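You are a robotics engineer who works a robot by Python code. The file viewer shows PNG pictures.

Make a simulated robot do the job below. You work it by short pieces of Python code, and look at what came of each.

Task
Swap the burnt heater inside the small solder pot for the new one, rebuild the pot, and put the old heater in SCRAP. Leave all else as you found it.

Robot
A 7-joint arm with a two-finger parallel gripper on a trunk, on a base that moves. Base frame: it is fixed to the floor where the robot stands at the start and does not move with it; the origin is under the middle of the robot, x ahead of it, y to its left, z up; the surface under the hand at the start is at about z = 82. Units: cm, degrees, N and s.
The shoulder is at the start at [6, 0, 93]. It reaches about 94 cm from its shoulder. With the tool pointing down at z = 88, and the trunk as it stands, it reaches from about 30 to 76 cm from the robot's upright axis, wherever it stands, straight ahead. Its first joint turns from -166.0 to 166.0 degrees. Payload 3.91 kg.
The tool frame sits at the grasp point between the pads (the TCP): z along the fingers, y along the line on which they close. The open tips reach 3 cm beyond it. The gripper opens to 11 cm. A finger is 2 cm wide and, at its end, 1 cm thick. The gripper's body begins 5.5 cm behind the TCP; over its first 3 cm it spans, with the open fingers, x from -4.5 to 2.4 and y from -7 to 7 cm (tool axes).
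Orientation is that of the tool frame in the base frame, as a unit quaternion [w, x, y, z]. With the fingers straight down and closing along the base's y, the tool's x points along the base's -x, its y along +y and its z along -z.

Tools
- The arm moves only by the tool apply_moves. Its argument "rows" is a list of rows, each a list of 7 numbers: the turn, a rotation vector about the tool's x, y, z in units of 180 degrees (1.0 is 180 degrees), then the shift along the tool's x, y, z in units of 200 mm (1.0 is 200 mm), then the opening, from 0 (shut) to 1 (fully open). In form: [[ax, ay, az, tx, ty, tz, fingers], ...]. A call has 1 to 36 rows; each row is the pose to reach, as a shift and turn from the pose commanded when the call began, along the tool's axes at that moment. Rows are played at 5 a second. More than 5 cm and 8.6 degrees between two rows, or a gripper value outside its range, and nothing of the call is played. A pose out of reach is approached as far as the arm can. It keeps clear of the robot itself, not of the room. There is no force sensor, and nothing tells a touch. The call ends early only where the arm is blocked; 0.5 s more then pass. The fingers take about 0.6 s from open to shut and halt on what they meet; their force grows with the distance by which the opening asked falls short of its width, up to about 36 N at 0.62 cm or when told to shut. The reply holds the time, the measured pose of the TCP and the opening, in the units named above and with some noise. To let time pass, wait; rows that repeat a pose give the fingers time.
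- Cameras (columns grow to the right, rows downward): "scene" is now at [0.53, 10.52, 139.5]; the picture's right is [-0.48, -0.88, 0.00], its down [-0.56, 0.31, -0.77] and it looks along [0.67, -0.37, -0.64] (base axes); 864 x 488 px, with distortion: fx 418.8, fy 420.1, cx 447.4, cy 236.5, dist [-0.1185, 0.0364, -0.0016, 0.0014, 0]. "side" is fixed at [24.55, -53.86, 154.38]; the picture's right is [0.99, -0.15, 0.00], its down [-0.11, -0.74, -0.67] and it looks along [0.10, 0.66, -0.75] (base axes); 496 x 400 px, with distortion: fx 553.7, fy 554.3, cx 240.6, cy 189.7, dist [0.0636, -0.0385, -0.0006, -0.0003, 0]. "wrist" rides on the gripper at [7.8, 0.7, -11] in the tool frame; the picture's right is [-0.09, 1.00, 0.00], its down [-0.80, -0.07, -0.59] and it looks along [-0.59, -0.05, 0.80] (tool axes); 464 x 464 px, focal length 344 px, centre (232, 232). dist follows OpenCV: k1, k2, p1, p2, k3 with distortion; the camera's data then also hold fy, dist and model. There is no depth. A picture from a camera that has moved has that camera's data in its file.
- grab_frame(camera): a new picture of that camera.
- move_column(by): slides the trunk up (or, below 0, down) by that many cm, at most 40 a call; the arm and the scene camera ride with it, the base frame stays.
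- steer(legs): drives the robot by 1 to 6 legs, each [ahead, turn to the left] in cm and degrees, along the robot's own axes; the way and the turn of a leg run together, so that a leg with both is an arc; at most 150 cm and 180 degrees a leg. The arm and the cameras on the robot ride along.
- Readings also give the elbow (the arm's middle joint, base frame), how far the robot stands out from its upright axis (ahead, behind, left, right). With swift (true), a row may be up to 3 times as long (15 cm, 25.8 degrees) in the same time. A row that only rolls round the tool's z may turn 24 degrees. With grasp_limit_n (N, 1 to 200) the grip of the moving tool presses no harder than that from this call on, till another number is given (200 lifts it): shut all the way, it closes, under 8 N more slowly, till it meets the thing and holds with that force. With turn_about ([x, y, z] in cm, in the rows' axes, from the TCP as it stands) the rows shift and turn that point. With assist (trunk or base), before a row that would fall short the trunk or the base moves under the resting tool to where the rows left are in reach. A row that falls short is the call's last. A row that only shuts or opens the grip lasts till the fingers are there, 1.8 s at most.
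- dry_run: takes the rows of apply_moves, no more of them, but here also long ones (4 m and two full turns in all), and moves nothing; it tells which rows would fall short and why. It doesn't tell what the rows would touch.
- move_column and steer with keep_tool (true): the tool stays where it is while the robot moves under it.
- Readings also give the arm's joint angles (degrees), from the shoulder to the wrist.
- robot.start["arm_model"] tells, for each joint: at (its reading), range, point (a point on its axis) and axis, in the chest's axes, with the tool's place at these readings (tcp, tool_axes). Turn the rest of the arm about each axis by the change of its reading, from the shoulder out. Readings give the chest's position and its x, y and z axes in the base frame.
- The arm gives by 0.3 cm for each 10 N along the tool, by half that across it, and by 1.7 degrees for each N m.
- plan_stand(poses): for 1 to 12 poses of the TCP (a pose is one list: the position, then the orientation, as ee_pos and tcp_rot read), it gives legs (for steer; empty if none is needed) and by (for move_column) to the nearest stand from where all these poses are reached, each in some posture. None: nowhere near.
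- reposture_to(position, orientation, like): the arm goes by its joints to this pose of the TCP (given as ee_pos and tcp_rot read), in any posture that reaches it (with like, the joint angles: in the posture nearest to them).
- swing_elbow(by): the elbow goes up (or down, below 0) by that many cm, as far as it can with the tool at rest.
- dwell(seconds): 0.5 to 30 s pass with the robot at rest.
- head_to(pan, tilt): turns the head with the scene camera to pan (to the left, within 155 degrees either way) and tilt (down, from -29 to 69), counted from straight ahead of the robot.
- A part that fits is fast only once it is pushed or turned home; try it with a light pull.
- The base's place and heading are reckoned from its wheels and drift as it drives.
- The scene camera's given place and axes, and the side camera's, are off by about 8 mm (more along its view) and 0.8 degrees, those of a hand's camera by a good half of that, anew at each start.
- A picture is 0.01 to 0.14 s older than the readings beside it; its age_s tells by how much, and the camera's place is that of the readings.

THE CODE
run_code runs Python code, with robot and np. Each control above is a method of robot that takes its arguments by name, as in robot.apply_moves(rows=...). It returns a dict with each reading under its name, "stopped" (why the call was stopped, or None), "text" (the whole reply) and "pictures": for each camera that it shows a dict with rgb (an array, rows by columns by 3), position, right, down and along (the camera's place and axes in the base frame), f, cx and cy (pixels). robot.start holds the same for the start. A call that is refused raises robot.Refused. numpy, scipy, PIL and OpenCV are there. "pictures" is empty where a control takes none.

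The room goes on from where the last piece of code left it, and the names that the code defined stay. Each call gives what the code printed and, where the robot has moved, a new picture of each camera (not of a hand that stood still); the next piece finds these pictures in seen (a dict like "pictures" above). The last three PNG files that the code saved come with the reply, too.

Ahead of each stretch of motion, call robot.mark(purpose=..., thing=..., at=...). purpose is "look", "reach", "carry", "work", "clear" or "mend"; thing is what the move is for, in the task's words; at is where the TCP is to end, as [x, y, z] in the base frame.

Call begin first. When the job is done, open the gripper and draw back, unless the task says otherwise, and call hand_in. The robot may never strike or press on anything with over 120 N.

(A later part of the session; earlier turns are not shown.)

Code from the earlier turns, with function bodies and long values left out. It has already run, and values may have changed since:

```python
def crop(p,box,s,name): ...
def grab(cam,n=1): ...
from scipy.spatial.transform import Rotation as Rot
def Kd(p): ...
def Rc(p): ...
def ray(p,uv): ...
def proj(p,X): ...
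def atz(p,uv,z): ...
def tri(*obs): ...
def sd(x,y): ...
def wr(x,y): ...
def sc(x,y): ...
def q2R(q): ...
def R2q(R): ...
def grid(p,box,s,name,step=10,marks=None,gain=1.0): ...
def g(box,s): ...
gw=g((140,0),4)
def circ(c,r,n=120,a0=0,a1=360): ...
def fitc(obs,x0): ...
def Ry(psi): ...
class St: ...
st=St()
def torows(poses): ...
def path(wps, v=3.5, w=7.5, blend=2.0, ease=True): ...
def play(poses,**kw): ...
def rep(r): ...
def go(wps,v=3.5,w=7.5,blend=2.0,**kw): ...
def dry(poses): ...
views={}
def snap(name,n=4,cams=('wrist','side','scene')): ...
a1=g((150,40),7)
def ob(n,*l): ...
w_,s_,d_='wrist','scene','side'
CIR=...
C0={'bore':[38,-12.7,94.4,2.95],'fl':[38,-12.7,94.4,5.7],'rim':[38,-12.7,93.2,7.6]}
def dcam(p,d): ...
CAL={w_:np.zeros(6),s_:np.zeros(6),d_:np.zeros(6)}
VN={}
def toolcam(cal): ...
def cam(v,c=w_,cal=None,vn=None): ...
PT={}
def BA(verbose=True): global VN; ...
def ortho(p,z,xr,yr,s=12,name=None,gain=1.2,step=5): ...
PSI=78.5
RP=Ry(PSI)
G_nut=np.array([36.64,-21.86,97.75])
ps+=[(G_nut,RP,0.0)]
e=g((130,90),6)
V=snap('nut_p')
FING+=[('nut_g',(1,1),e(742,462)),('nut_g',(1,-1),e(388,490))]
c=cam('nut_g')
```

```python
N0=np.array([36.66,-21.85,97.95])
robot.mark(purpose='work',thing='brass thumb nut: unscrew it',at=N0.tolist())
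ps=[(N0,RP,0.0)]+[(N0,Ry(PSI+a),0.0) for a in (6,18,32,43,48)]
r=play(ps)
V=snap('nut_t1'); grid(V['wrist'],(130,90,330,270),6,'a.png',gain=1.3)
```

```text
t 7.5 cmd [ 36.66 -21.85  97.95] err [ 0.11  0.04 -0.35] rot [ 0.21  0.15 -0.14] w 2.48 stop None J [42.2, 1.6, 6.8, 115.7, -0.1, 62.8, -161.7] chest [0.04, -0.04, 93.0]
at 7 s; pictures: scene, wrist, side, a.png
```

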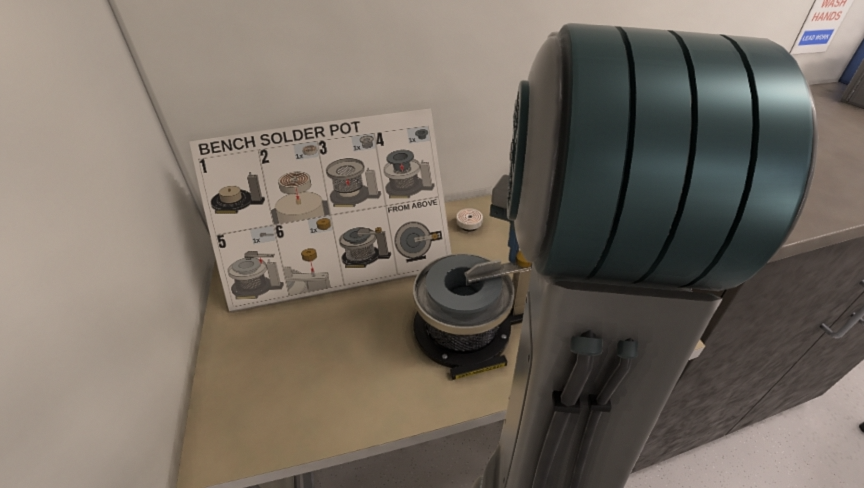

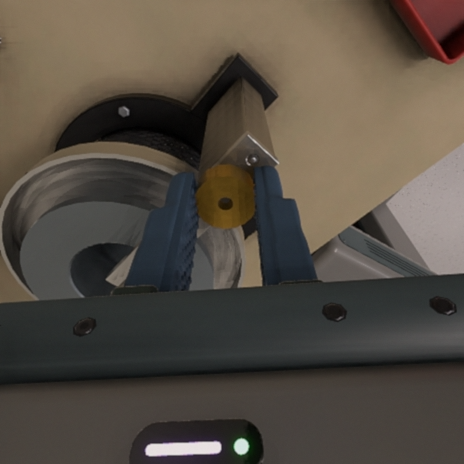

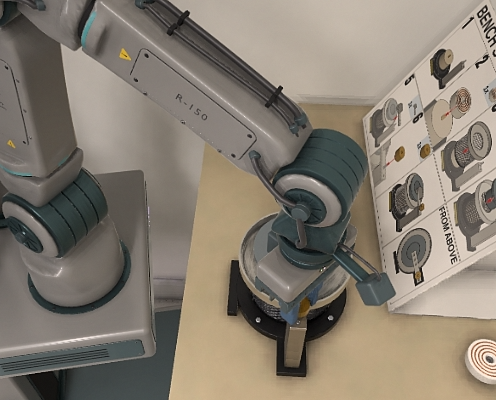

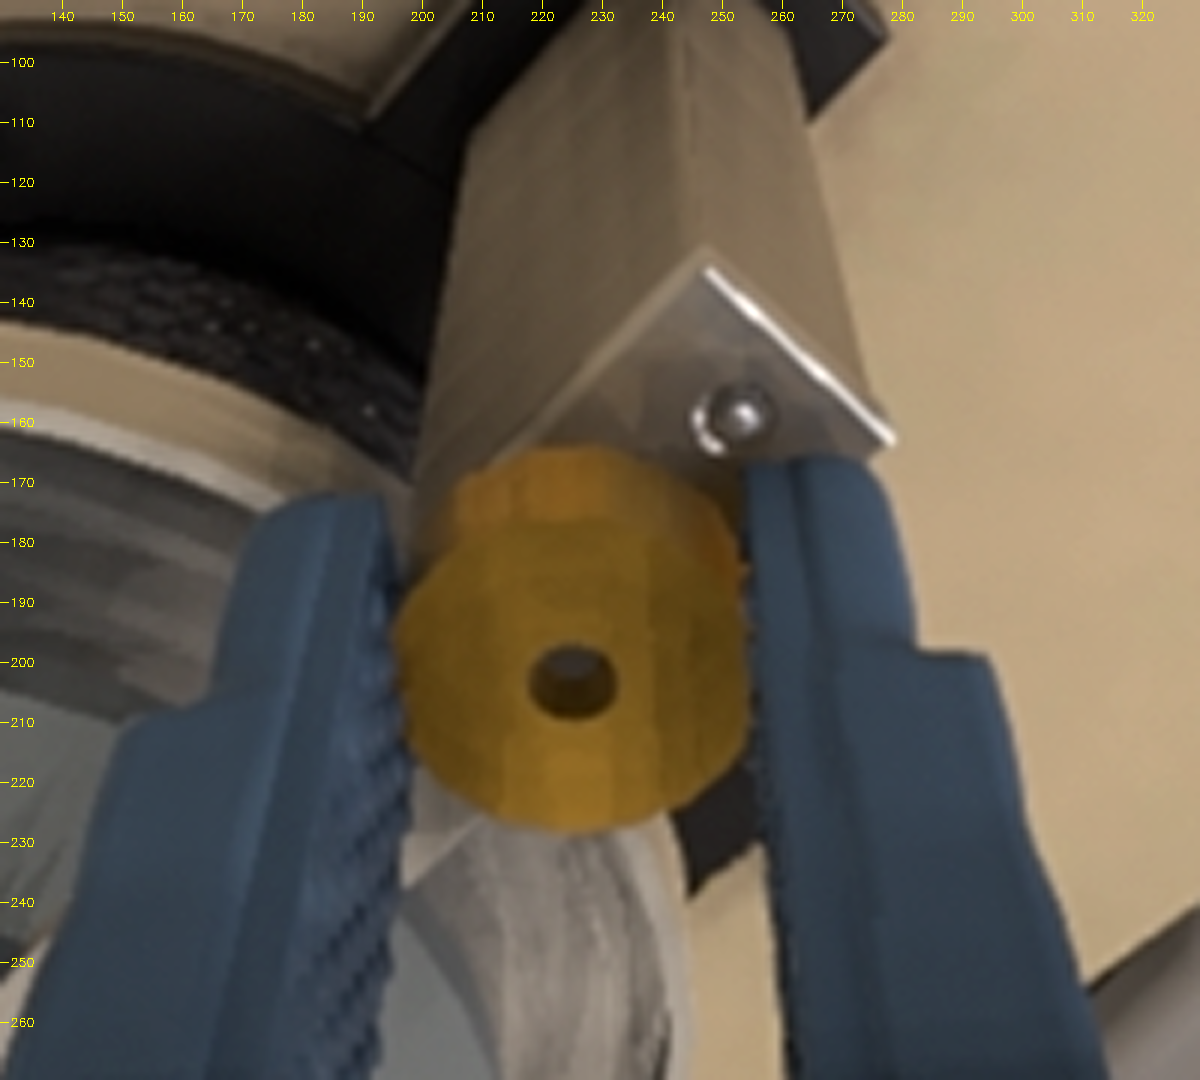

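```python
def roll(p_a,p_b,a,b,gp,step=22,ease=True):
    n=int(np.ceil(abs(b-a)/step))+(1 if ease else 0)
    w=np.ones(n); 
    if ease and n>2: w[0]=w[-1]=.5
    s=np.cumsum(w)/w.sum()
    return [(np.array(p_a)+(np.array(p_b)-p_a)*u,Ry(a+(b-a)*u),gp) for u in s]
Nz=np.array([36.64,-21.86,97.98])
go_=3.7/11
ps=[(N0,Ry(126.5),go_)]+roll(N0,N0,126.5,-191.5,go_)+[(N0,Ry(-191.5),0.0)]
dry(ps)
robot.mark(purpose='work',thing='brass thumb nut: regrip to unscrew it',at=N0.tolist())
r=play(ps)
V=snap('nut_g2'); grid(V['wrist'],(130,90,330,270),6,'a.png',gain=1.3)
```

```text
would fall short: row 10, 11, 12, 13, 14, 15 (row 10: joint 6, 7 at its end (1 is at the shoulder); short by 0.1 cm and 98.0 degrees; another posture of the arm reaches the last pose; with assist the robot looks for a place from which the rows are in reach)
t 12.2 cmd [ 36.66 -21.85  97.95] err [-0.04  0.1  -0.08] rot [ 0.13  0.1  -0.09] w 2.53 stop None J [32.6, 1.5, -3.0, 115.5, 0.3, 63.2, 156.0] chest [0.1, 0.06, 92.92]
at 12 s; pictures: scene, wrist, side, a.png
```

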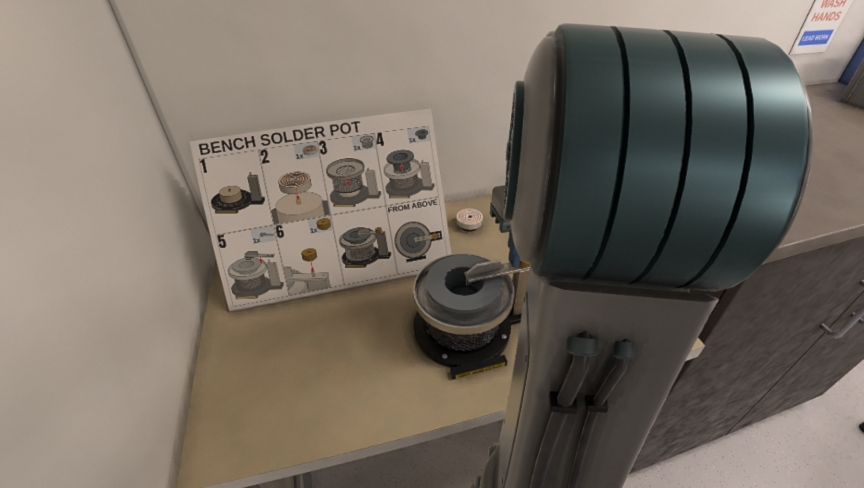

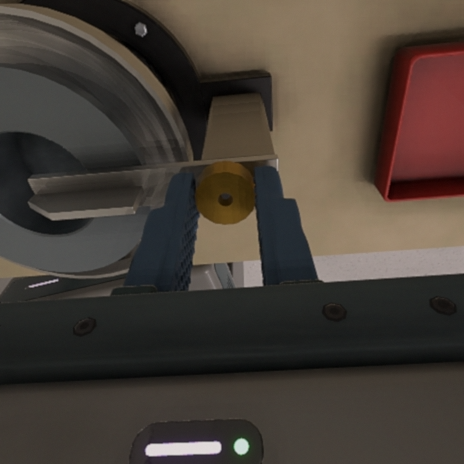

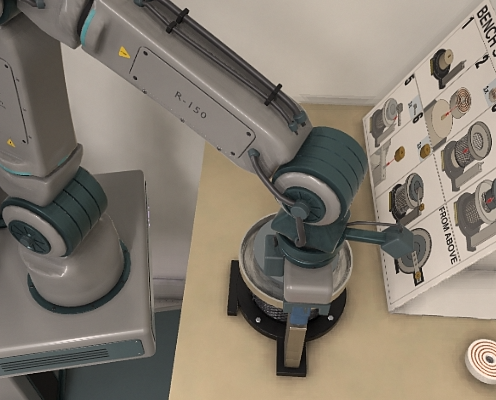

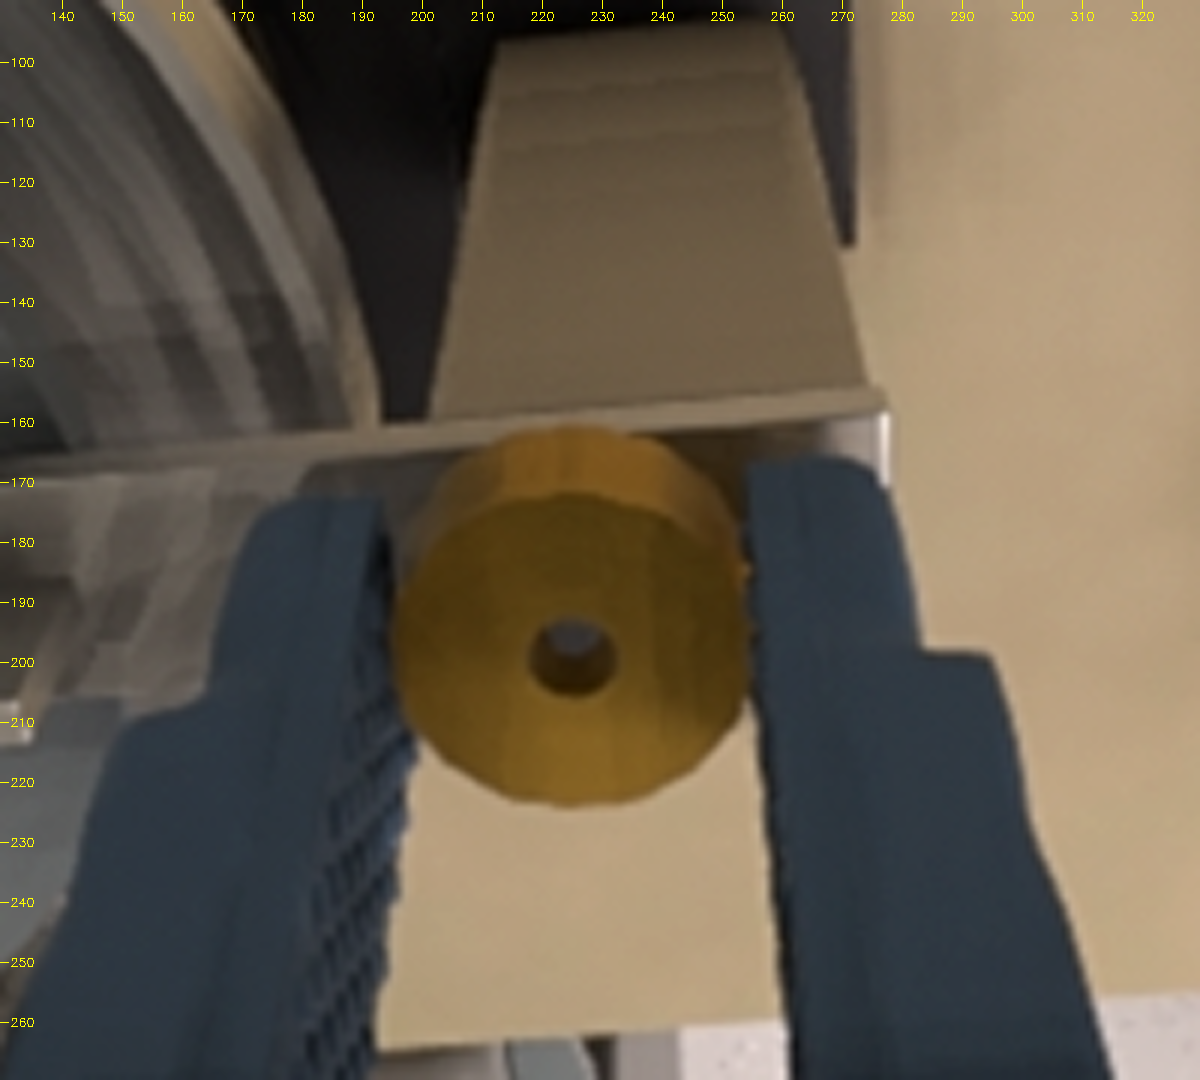

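```python
def torows(poses):
    rows=[]; prev=np.zeros(3)
    for p,R,gp in poses:
        rv=Rot.from_matrix(st.R.T@R).as_rotvec()/np.pi; n=np.linalg.norm(rv)
        if n>1e-6:
            alt=rv*(1-2/n)
            if np.linalg.norm(alt-prev)<np.linalg.norm(rv-prev): rv=alt
        prev=rv; t=st.R.T@(np.array(p)-st.p)/20
        rows.append([*map(float,rv),*map(float,t),float(np.clip(gp,0,1))])
    return rows
def safe(ps,**kw):
    t=robot.dry_run(rows=torows(ps))['text']
    if 'every row is in reach' not in t: raise RuntimeError(t)
    return play(ps,**kw)
N1=N0+[0,0,0.4]
robot.mark(purpose='work',thing='brass thumb nut: unscrew it',at=N1.tolist())
a=-191.5; first=True
for b in (-56.5,78.5):
    ps=([(N1,Ry(a-0+4),0.0)] if first else [])+roll(N1,N1,a+(4 if first else 0),b,0.0); first=False
    r=safe(ps); a=b; V=snap('nut_u%d'%b)
    if r['ee_pos'][2]-N1[2]>-0.2: print('free?'); break
grid(V['wrist'],(130,90,330,270),6,'a.png',gain=1.3)
grid(views['nut_u-56']['wrist'],(0,0,464,320),3,'b.png',gain=1.3,step=20)
```

```text
t 14.2 cmd [ 36.66 -21.85  98.35] err [ 0.08  0.11 -0.42] rot [0.05 0.1  0.04] w 2.54 stop None J [32.6, 1.4, -2.9, 115.4, 0.1, 63.4, 20.9] chest [0.13, 0.03, 92.92]
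t 16.2 cmd [ 36.66 -21.85  98.35] err [ 0.07  0.15 -0.38] rot [0.18 0.15 0.05] w 2.53 stop None J [32.8, 1.3, -2.6, 115.4, 0.1, 63.3, -114.1] chest [0.12, 0.04, 92.92]
at 16 s; pictures: scene, wrist, side, a.png, b.png
```

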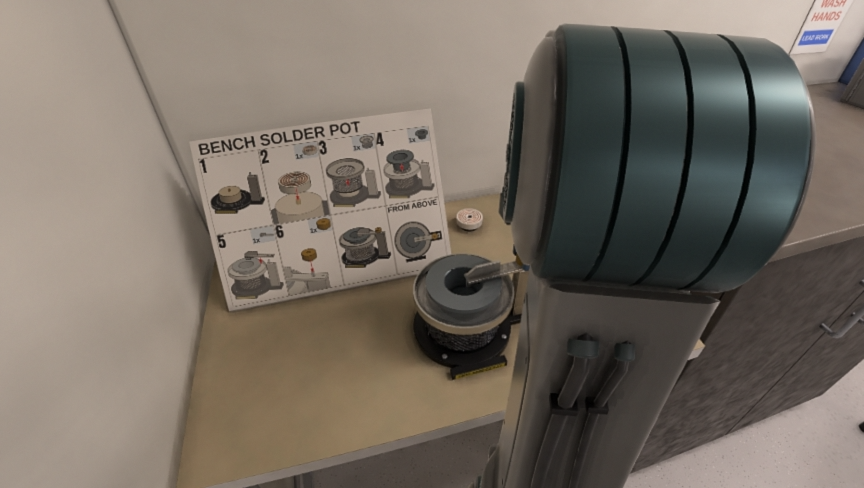

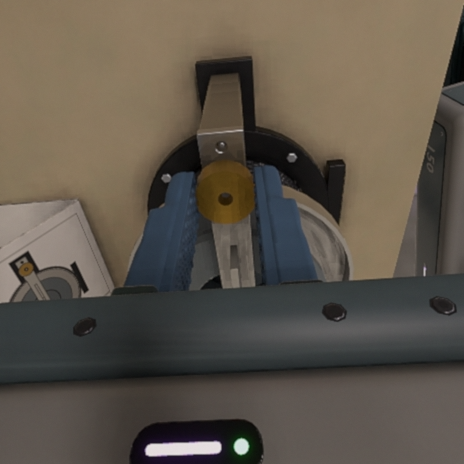

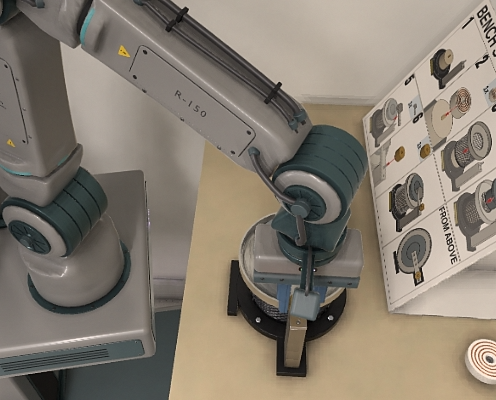

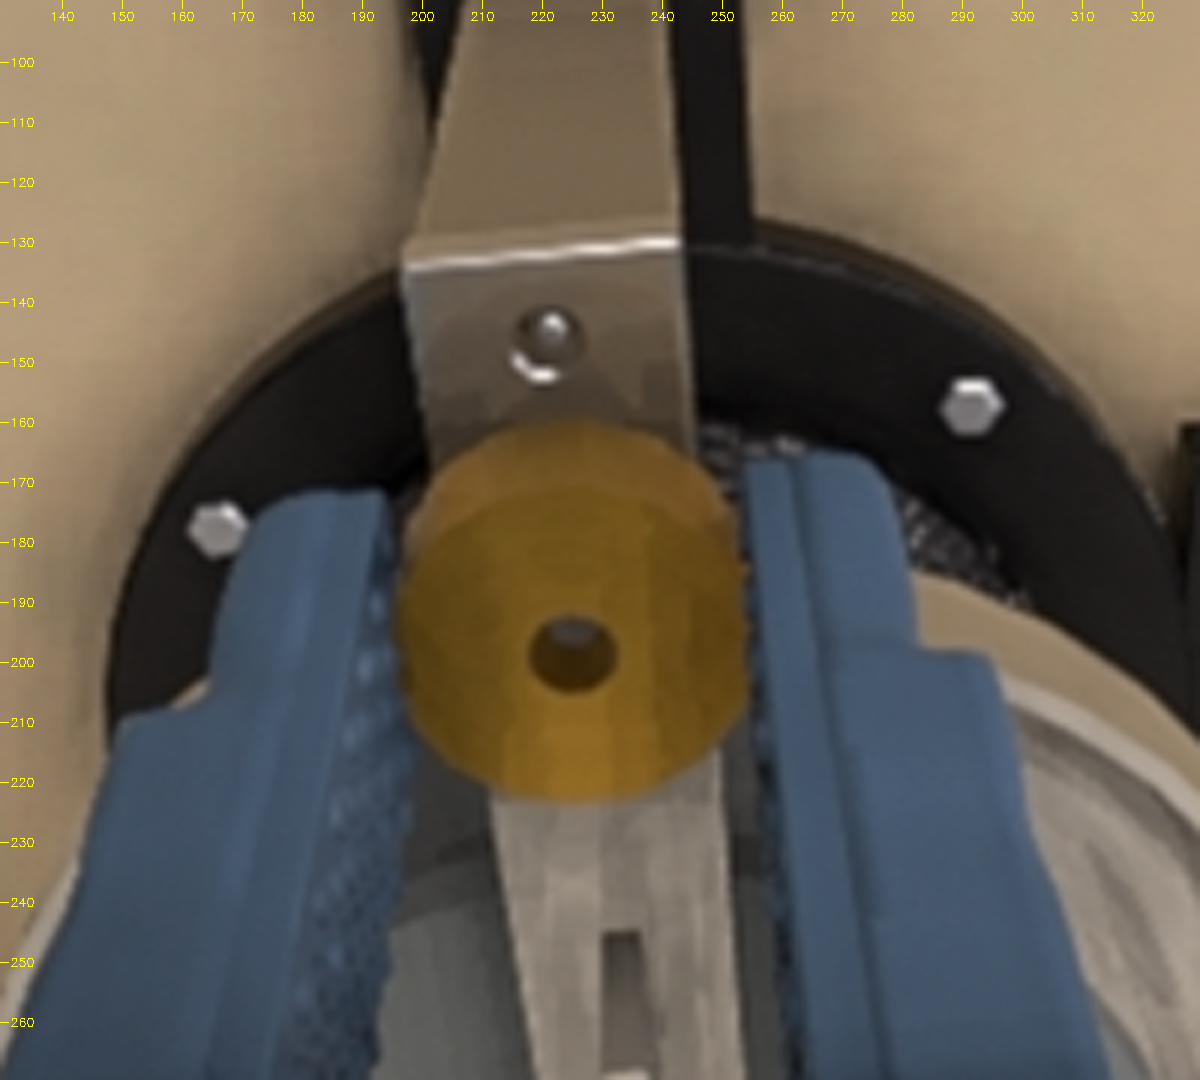

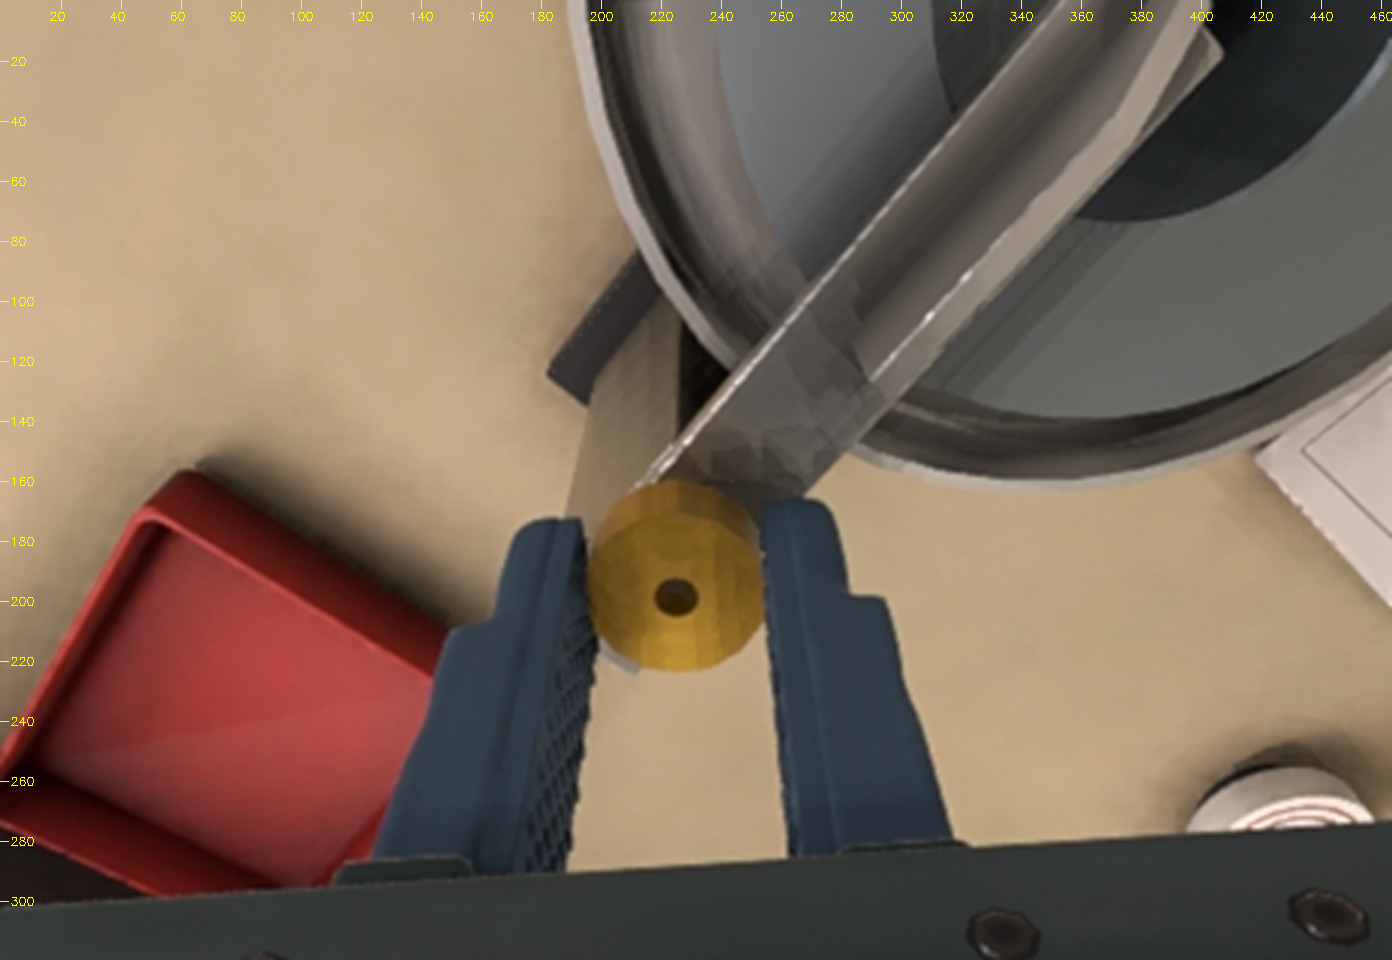

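```python
r=safe(roll(N1,N1+[0,0,.05],78.5,126.5,0.0)); V=snap('nut_u126')
grid(V['wrist'],(130,90,330,270),6,'a.png',gain=1.3)
```

```text
t 17.4 cmd [ 36.66 -21.85  98.4 ] err [ 0.05  0.15 -0.42] rot [0.05 0.1  0.01] w 2.53 stop None J [32.9, 1.3, -2.5, 115.4, 0.0, 63.4, -161.9] chest [0.12, 0.03, 92.92]
at 17 s; pictures: scene, wrist, side, a.png
```

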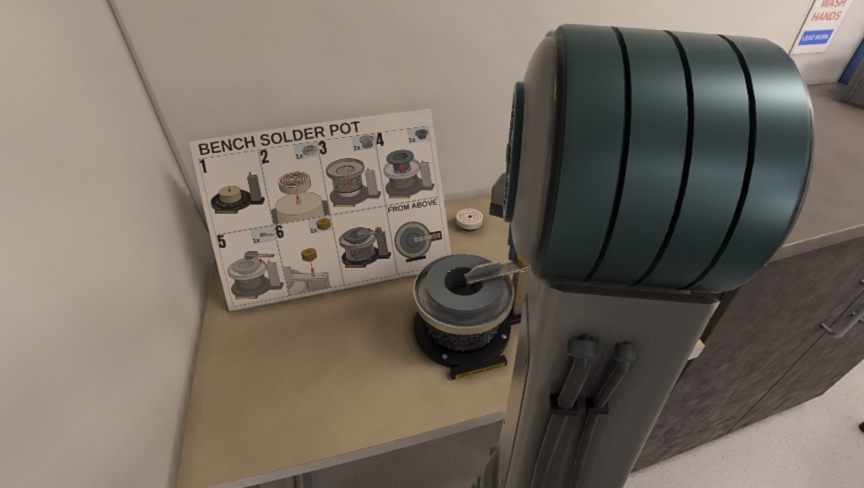

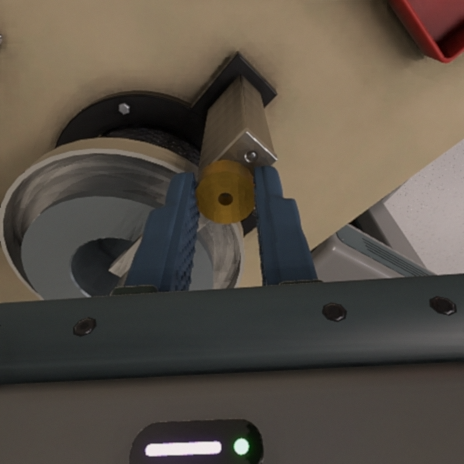

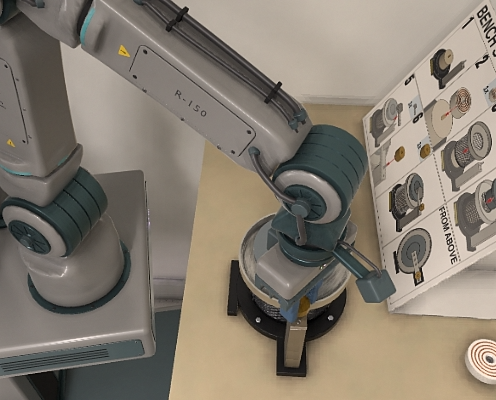

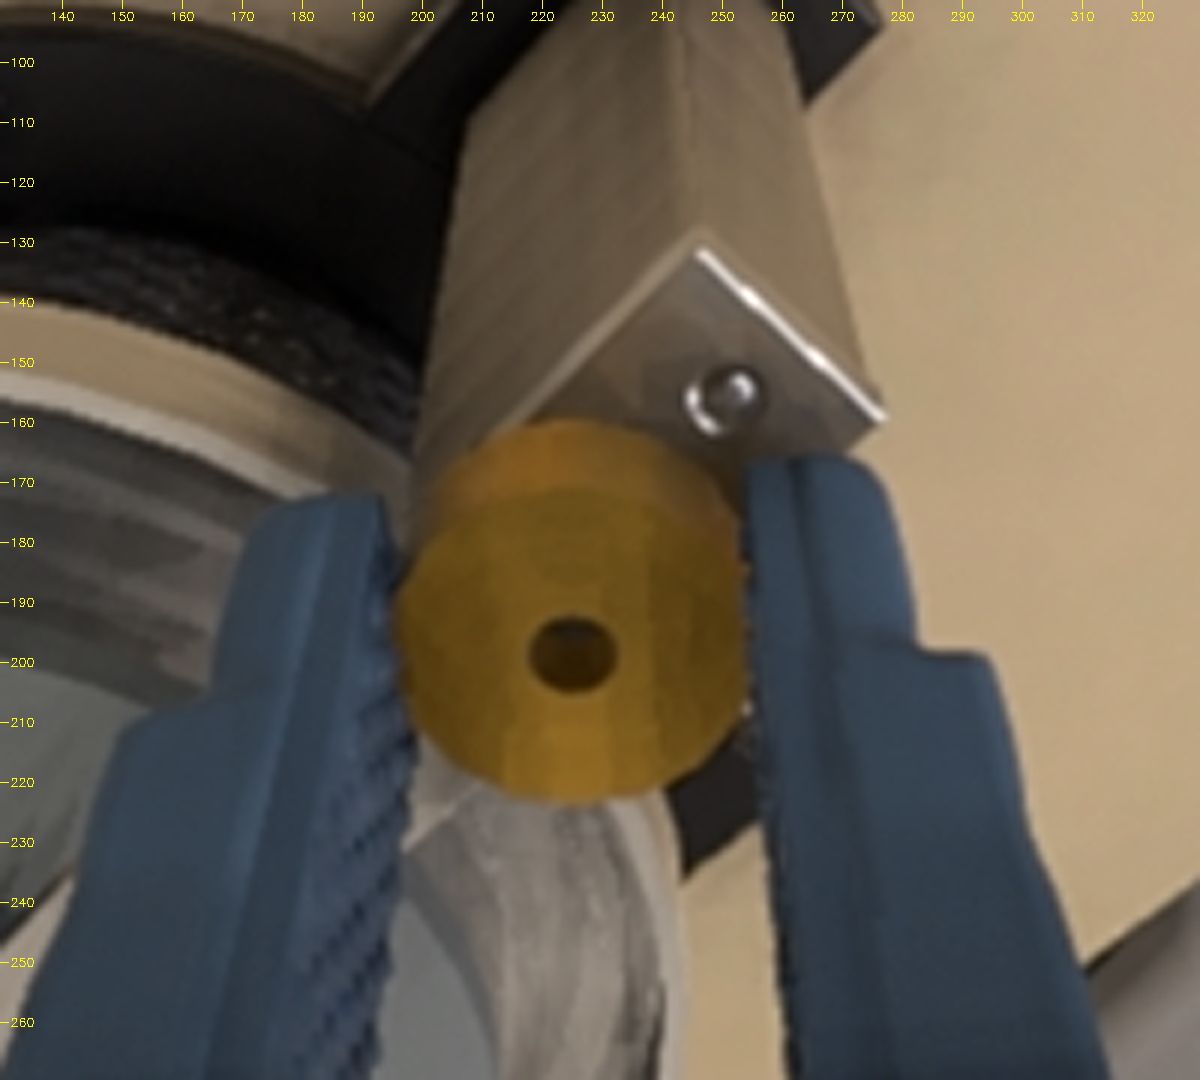

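```python
turned=366
def stroke(zg,tag):
    global turned
    Ng=np.array([36.66,-21.85,zg]); Np=Ng+[0,0,.42]
    robot.mark(purpose='work',thing='brass thumb nut: regrip to unscrew it',at=Ng.tolist())
    safe([(Ng,Ry(126.5),go_)]+roll(Ng,Ng,126.5,-191.5,go_)+[(Ng,Ry(-191.5),0.0)])
    z0=st.r['ee_pos'][2]; snap(tag+'g',2)
    robot.mark(purpose='work',thing='brass thumb nut: unscrew it',at=Np.tolist())
    a=-191.5
    for i,b in enumerate((-85.5,20.5,126.5)):
        ps=([(Np,Ry(a+4),0.0)] if i==0 else [])+roll(Np,Np,a+(4 if i==0 else 0),b,0.0)
        r=safe(ps); turned+=b-a; a=b; snap(tag+'_%d'%i,2); st.last=tag+'_%d'%i; st.psi=b
        print('turned',turned,'rise',round(r['ee_pos'][2]-z0,2))
        if r['ee_pos'][2]-Np[2]>-0.2: print('free?'); return True
    return False
stroke(98.08,'s2')
grid(views[st.last]['wrist'],(130,90,330,270),6,'a.png',gain=1.3)
```

```text
t 21.9 cmd [ 36.66 -21.85  98.08] err [ 0.05  0.16 -0.08] rot [0.35 0.08 0.02] w 2.56 stop None J [25.7, 1.5, -10.0, 115.2, 0.5, 63.6, 155.6] chest [0.08, 0.06, 92.92]
t 23.7 cmd [ 36.66 -21.85  98.5 ] err [ 0.08  0.13 -0.45] rot [-0.24 -0.09 -0.04] w 2.56 stop None J [26.0, 1.2, -9.5, 115.4, 0.2, 63.3, 49.8] chest [0.12, 0.03, 92.92]
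turned 472.0 rise 0.05
t 25.4 cmd [ 36.66 -21.85  98.5 ] err [-0.03  0.07 -0.31] rot [-0.11 -0.02  0.12] w 2.56 stop None J [26.6, 1.2, -9.0, 115.3, 0.3, 63.4, -56.4] chest [0.12, 0.04, 92.92]
turned 578.0 rise 0.19
t 26.9 cmd [ 36.66 -21.85  98.5 ] err [-0.08  0.08 -0.28] rot [ 0.1   0.2  -0.09] w 2.56 stop None J [27.2, 1.2, -8.3, 115.3, 0.2, 63.7, -162.0] chest [0.12, 0.04, 92.92]
turned 684.0 rise 0.22
at 27 s; pictures: scene, wrist, side, a.png
```

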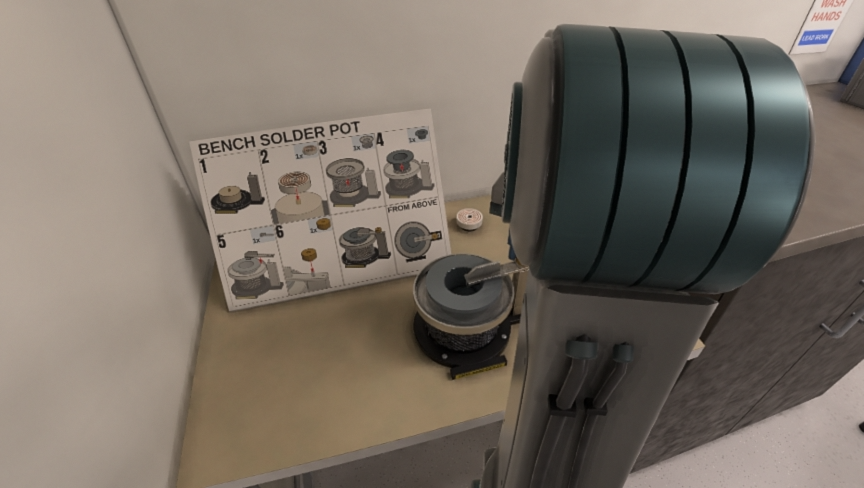

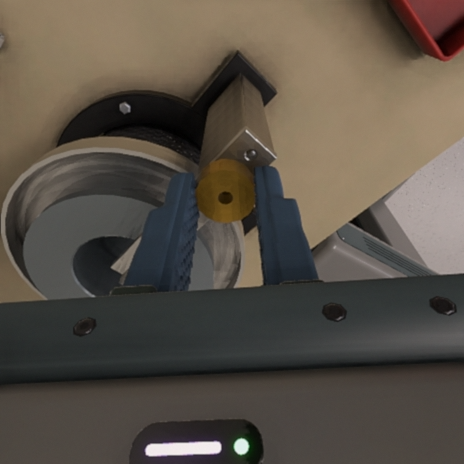

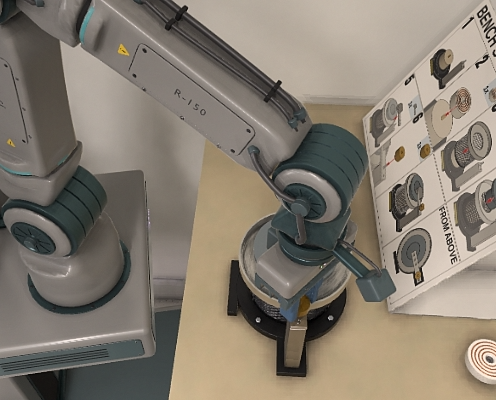

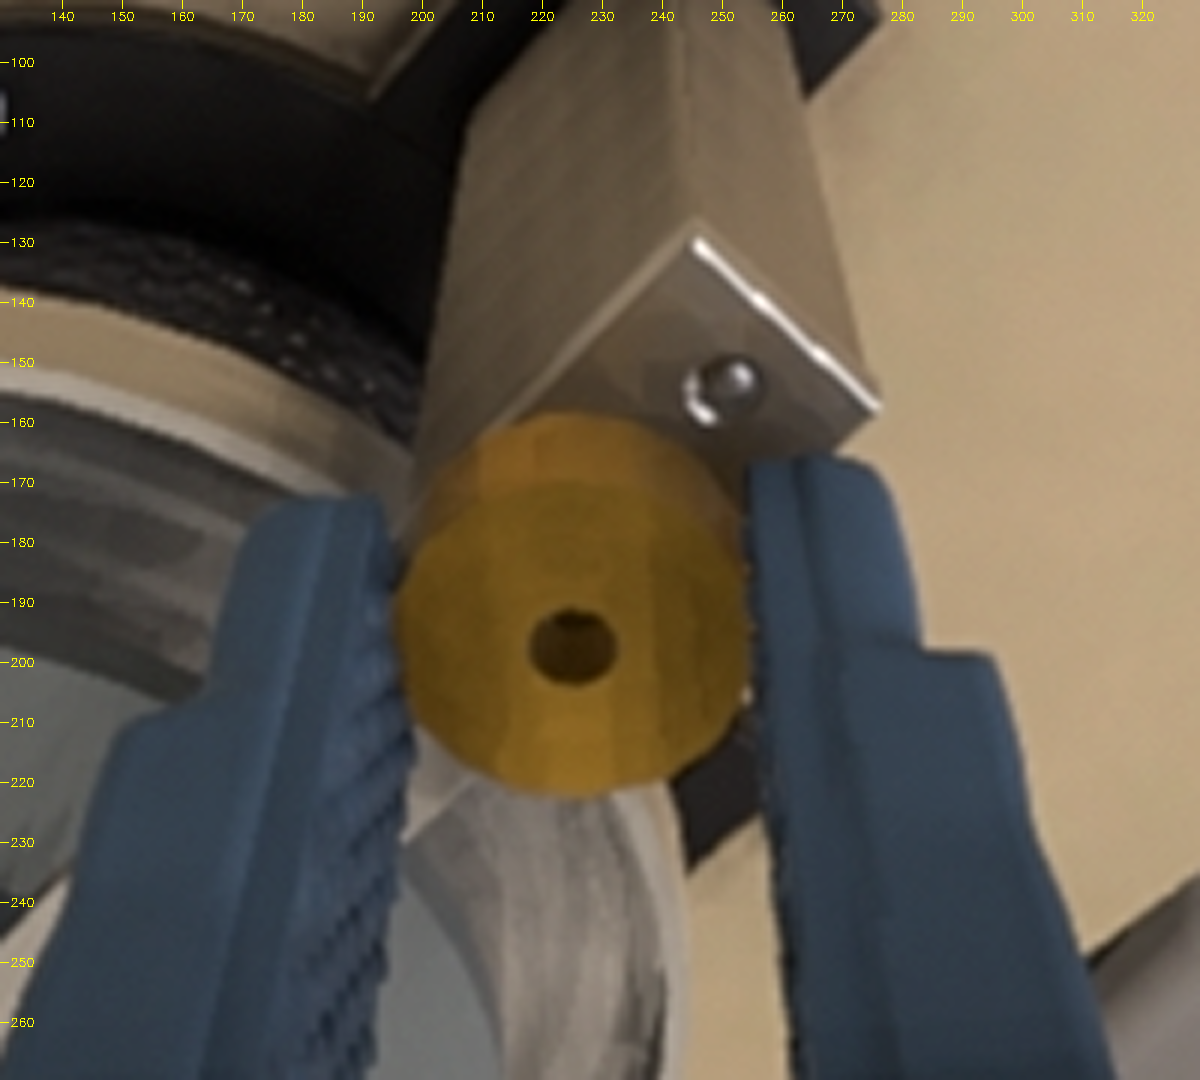

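```python
robot.mark(purpose='work',thing='brass thumb nut: lift it off its stud',at=[36.66,-21.83,99.0])
r=go([([36.66,-21.83,99.0],None,None,0.5)]); V=snap('nut_l')
grid(V['wrist'],(130,90,330,270),6,'a.png',gain=1.3)
```

```text
t 27.7 cmd [ 36.66 -21.83  99.  ] err [-0.1  -0.05 -0.63] rot [ 0.05  0.1  -0.09] w 2.49 stop None J [27.2, 1.1, -8.4, 114.9, 0.2, 64.2, -161.9] chest [0.15, 0.02, 92.92]
at 28 s; pictures: scene, wrist, side, a.png
```

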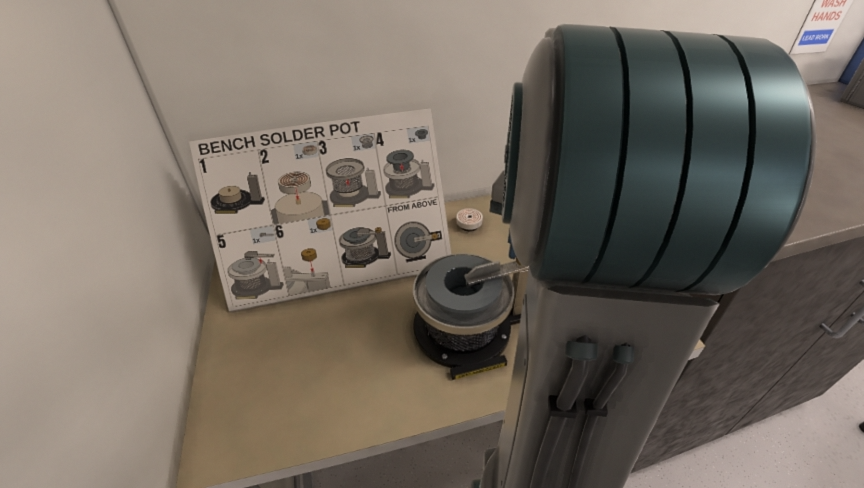

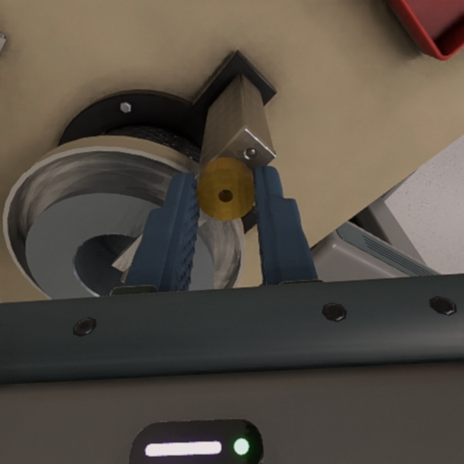

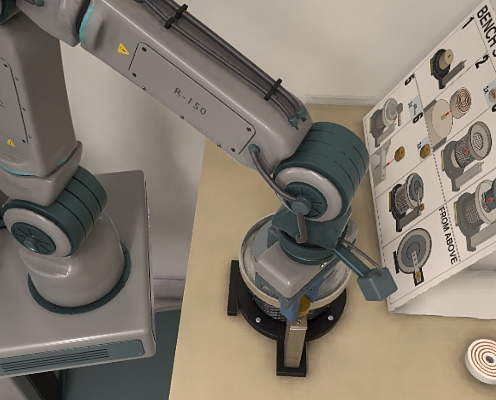

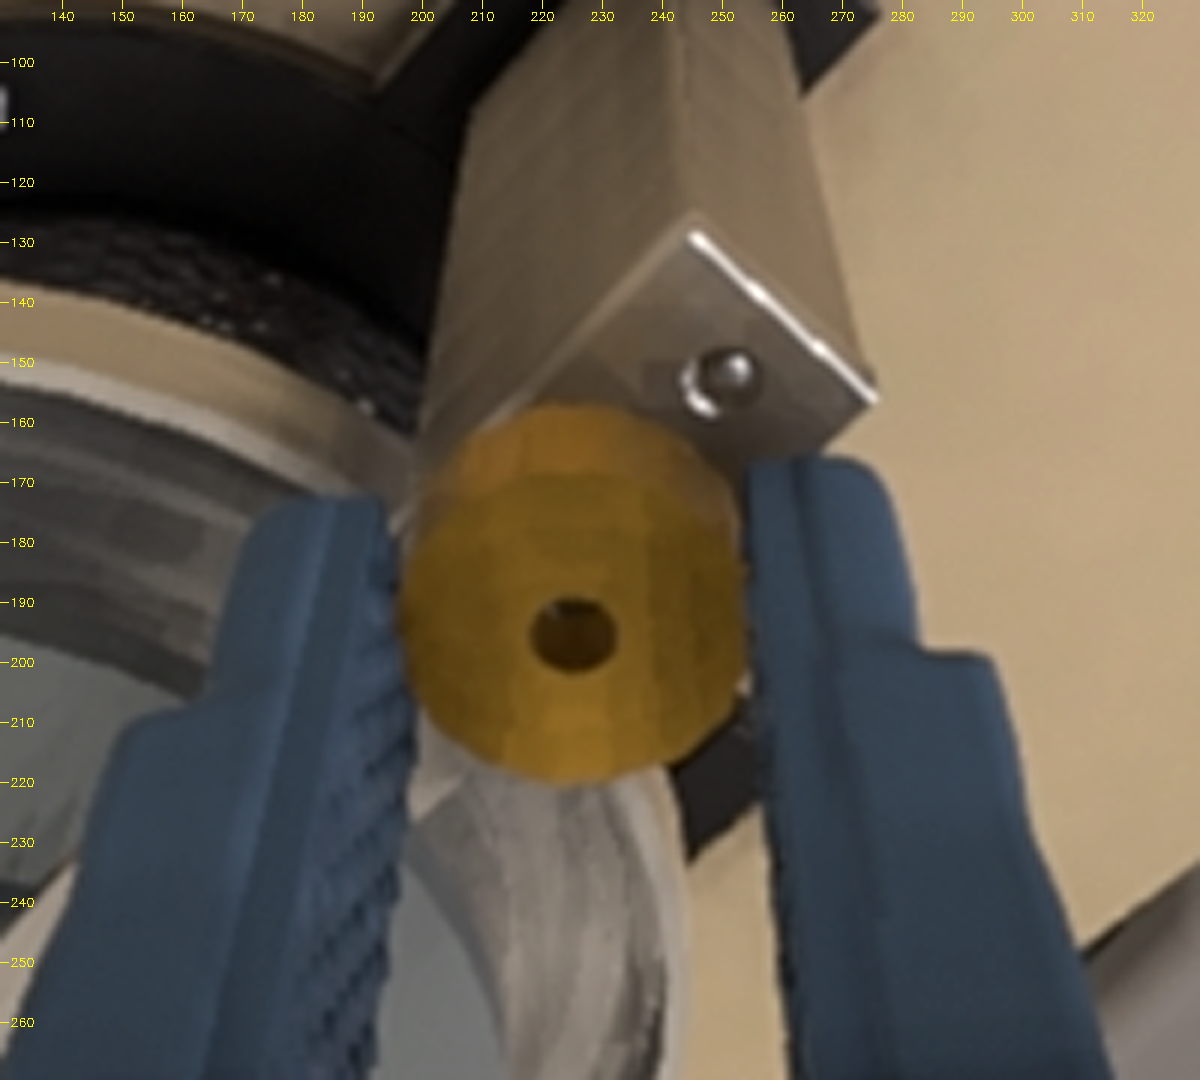

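```python
stroke(98.15,'s3')
grid(views[st.last]['wrist'],(130,90,330,270),6,'a.png',gain=1.3)
```

```text
t 32.2 cmd [ 36.66 -21.85  98.15] err [ 0.07  0.01 -0.12] rot [ 0.14  0.22 -0.21] w 2.5 stop None J [21.2, 1.5, -14.5, 115.2, 0.6, 63.7, 155.7] chest [0.1, 0.05, 92.92]
t 34.0 cmd [ 36.66 -21.85  98.57] err [ 0.06  0.05 -0.5 ] rot [-0.01  0.32  0.28] w 2.5 stop None J [22.0, 1.3, -13.5, 115.2, 0.2, 63.7, 49.7] chest [0.13, 0.03, 92.92]
turned 790.0 rise 0.04
t 35.7 cmd [ 36.66 -21.85  98.57] err [-0.04  0.   -0.39] rot [ 0.13 -0.09  0.12] w 2.49 stop None J [23.0, 1.1, -12.6, 115.3, 0.3, 63.5, -56.5] chest [0.12, 0.03, 92.92]
turned 896.0 rise 0.15
t 37.2 cmd [ 36.66 -21.85  98.57] err [ 0.   -0.01 -0.36] rot [0.05 0.1  0.27] w 2.49 stop None J [23.9, 1.3, -11.7, 115.0, 0.2, 63.9, -162.4] chest [0.12, 0.04, 92.92]
turned 1002.0 rise 0.18
at 37 s; pictures: scene, wrist, side, a.png
```

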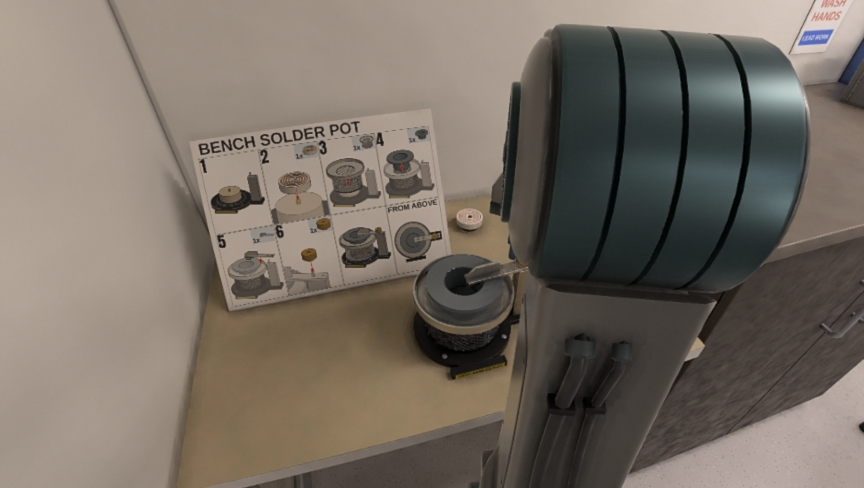

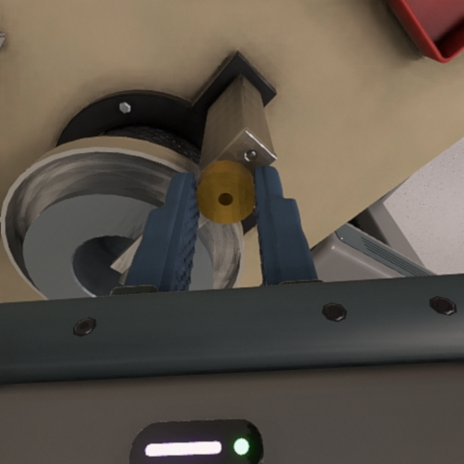

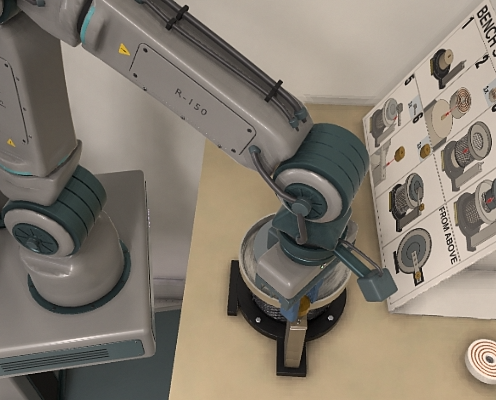

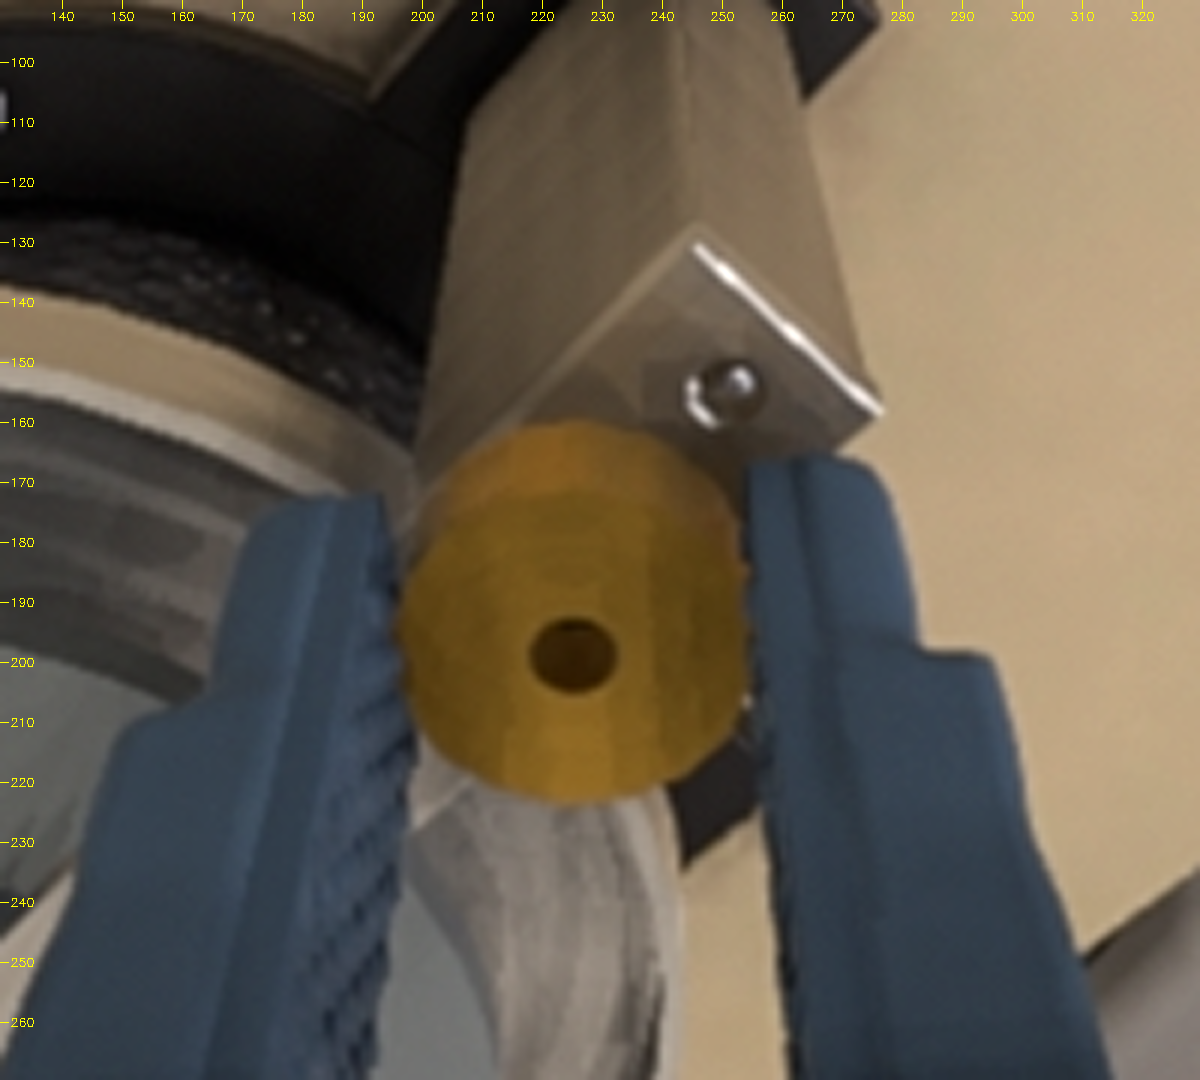

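```python
if not stroke(98.25,'s4'): stroke(98.36,'s5')
grid(views[st.last]['wrist'],(130,90,330,270),6,'a.png',gain=1.3)
```

```text
t 41.6 cmd [ 36.66 -21.85  98.25] err [-0.01  0.05  0.06] rot [ 0.11 -0.01 -0.21] w 2.58 stop None J [18.7, 1.4, -17.1, 115.2, 0.6, 63.6, 155.7] chest [0.1, 0.05, 92.92]
t 43.4 cmd [ 36.66 -21.85  98.67] err [ 0.    0.04 -0.31] rot [0.   0.   0.12] w 2.57 stop None J [19.6, 1.2, -16.0, 115.3, 0.3, 63.6, 49.6] chest [0.13, 0.03, 92.92]
turned 1108.0 rise 0.05
t 45.1 cmd [ 36.66 -21.85  98.67] err [-0.02  0.05 -0.44] rot [ 0.    0.   -0.11] w 2.57 stop None J [20.6, 1.2, -15.0, 115.2, 0.4, 63.6, -56.2] chest [0.13, 0.03, 92.92]
turned 1214.0 rise -0.08
t 46.8 cmd [ 36.66 -21.85  98.67] err [-0.03  0.06 -0.41] rot [ 0.05  0.1  -0.09] w 2.57 stop None J [21.7, 1.2, -13.9, 115.1, 0.3, 63.8, -162.1] chest [0.13, 0.03, 92.92]
turned 1320.0 rise -0.05
t 51.0 cmd [ 36.66 -21.85  98.36] err [ 0.01  0.04 -0.13] rot [ 0.01  0.11 -0.09] w 2.61 stop None J [17.2, 1.3, -18.5, 115.2, 0.5, 63.6, 155.7] chest [0.12, 0.04, 92.92]
t 52.9 cmd [ 36.66 -21.85  98.78] err [-0.08  0.12  0.03] rot [0.24 0.09 0.12] w 2.61 stop None J [18.4, 1.1, -17.3, 114.6, 0.5, 64.5, 49.4] chest [0.08, 0.07, 92.96]
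turned 1426.0 rise 0.58
free?
at 53 s; pictures: scene, wrist, side, a.png
```

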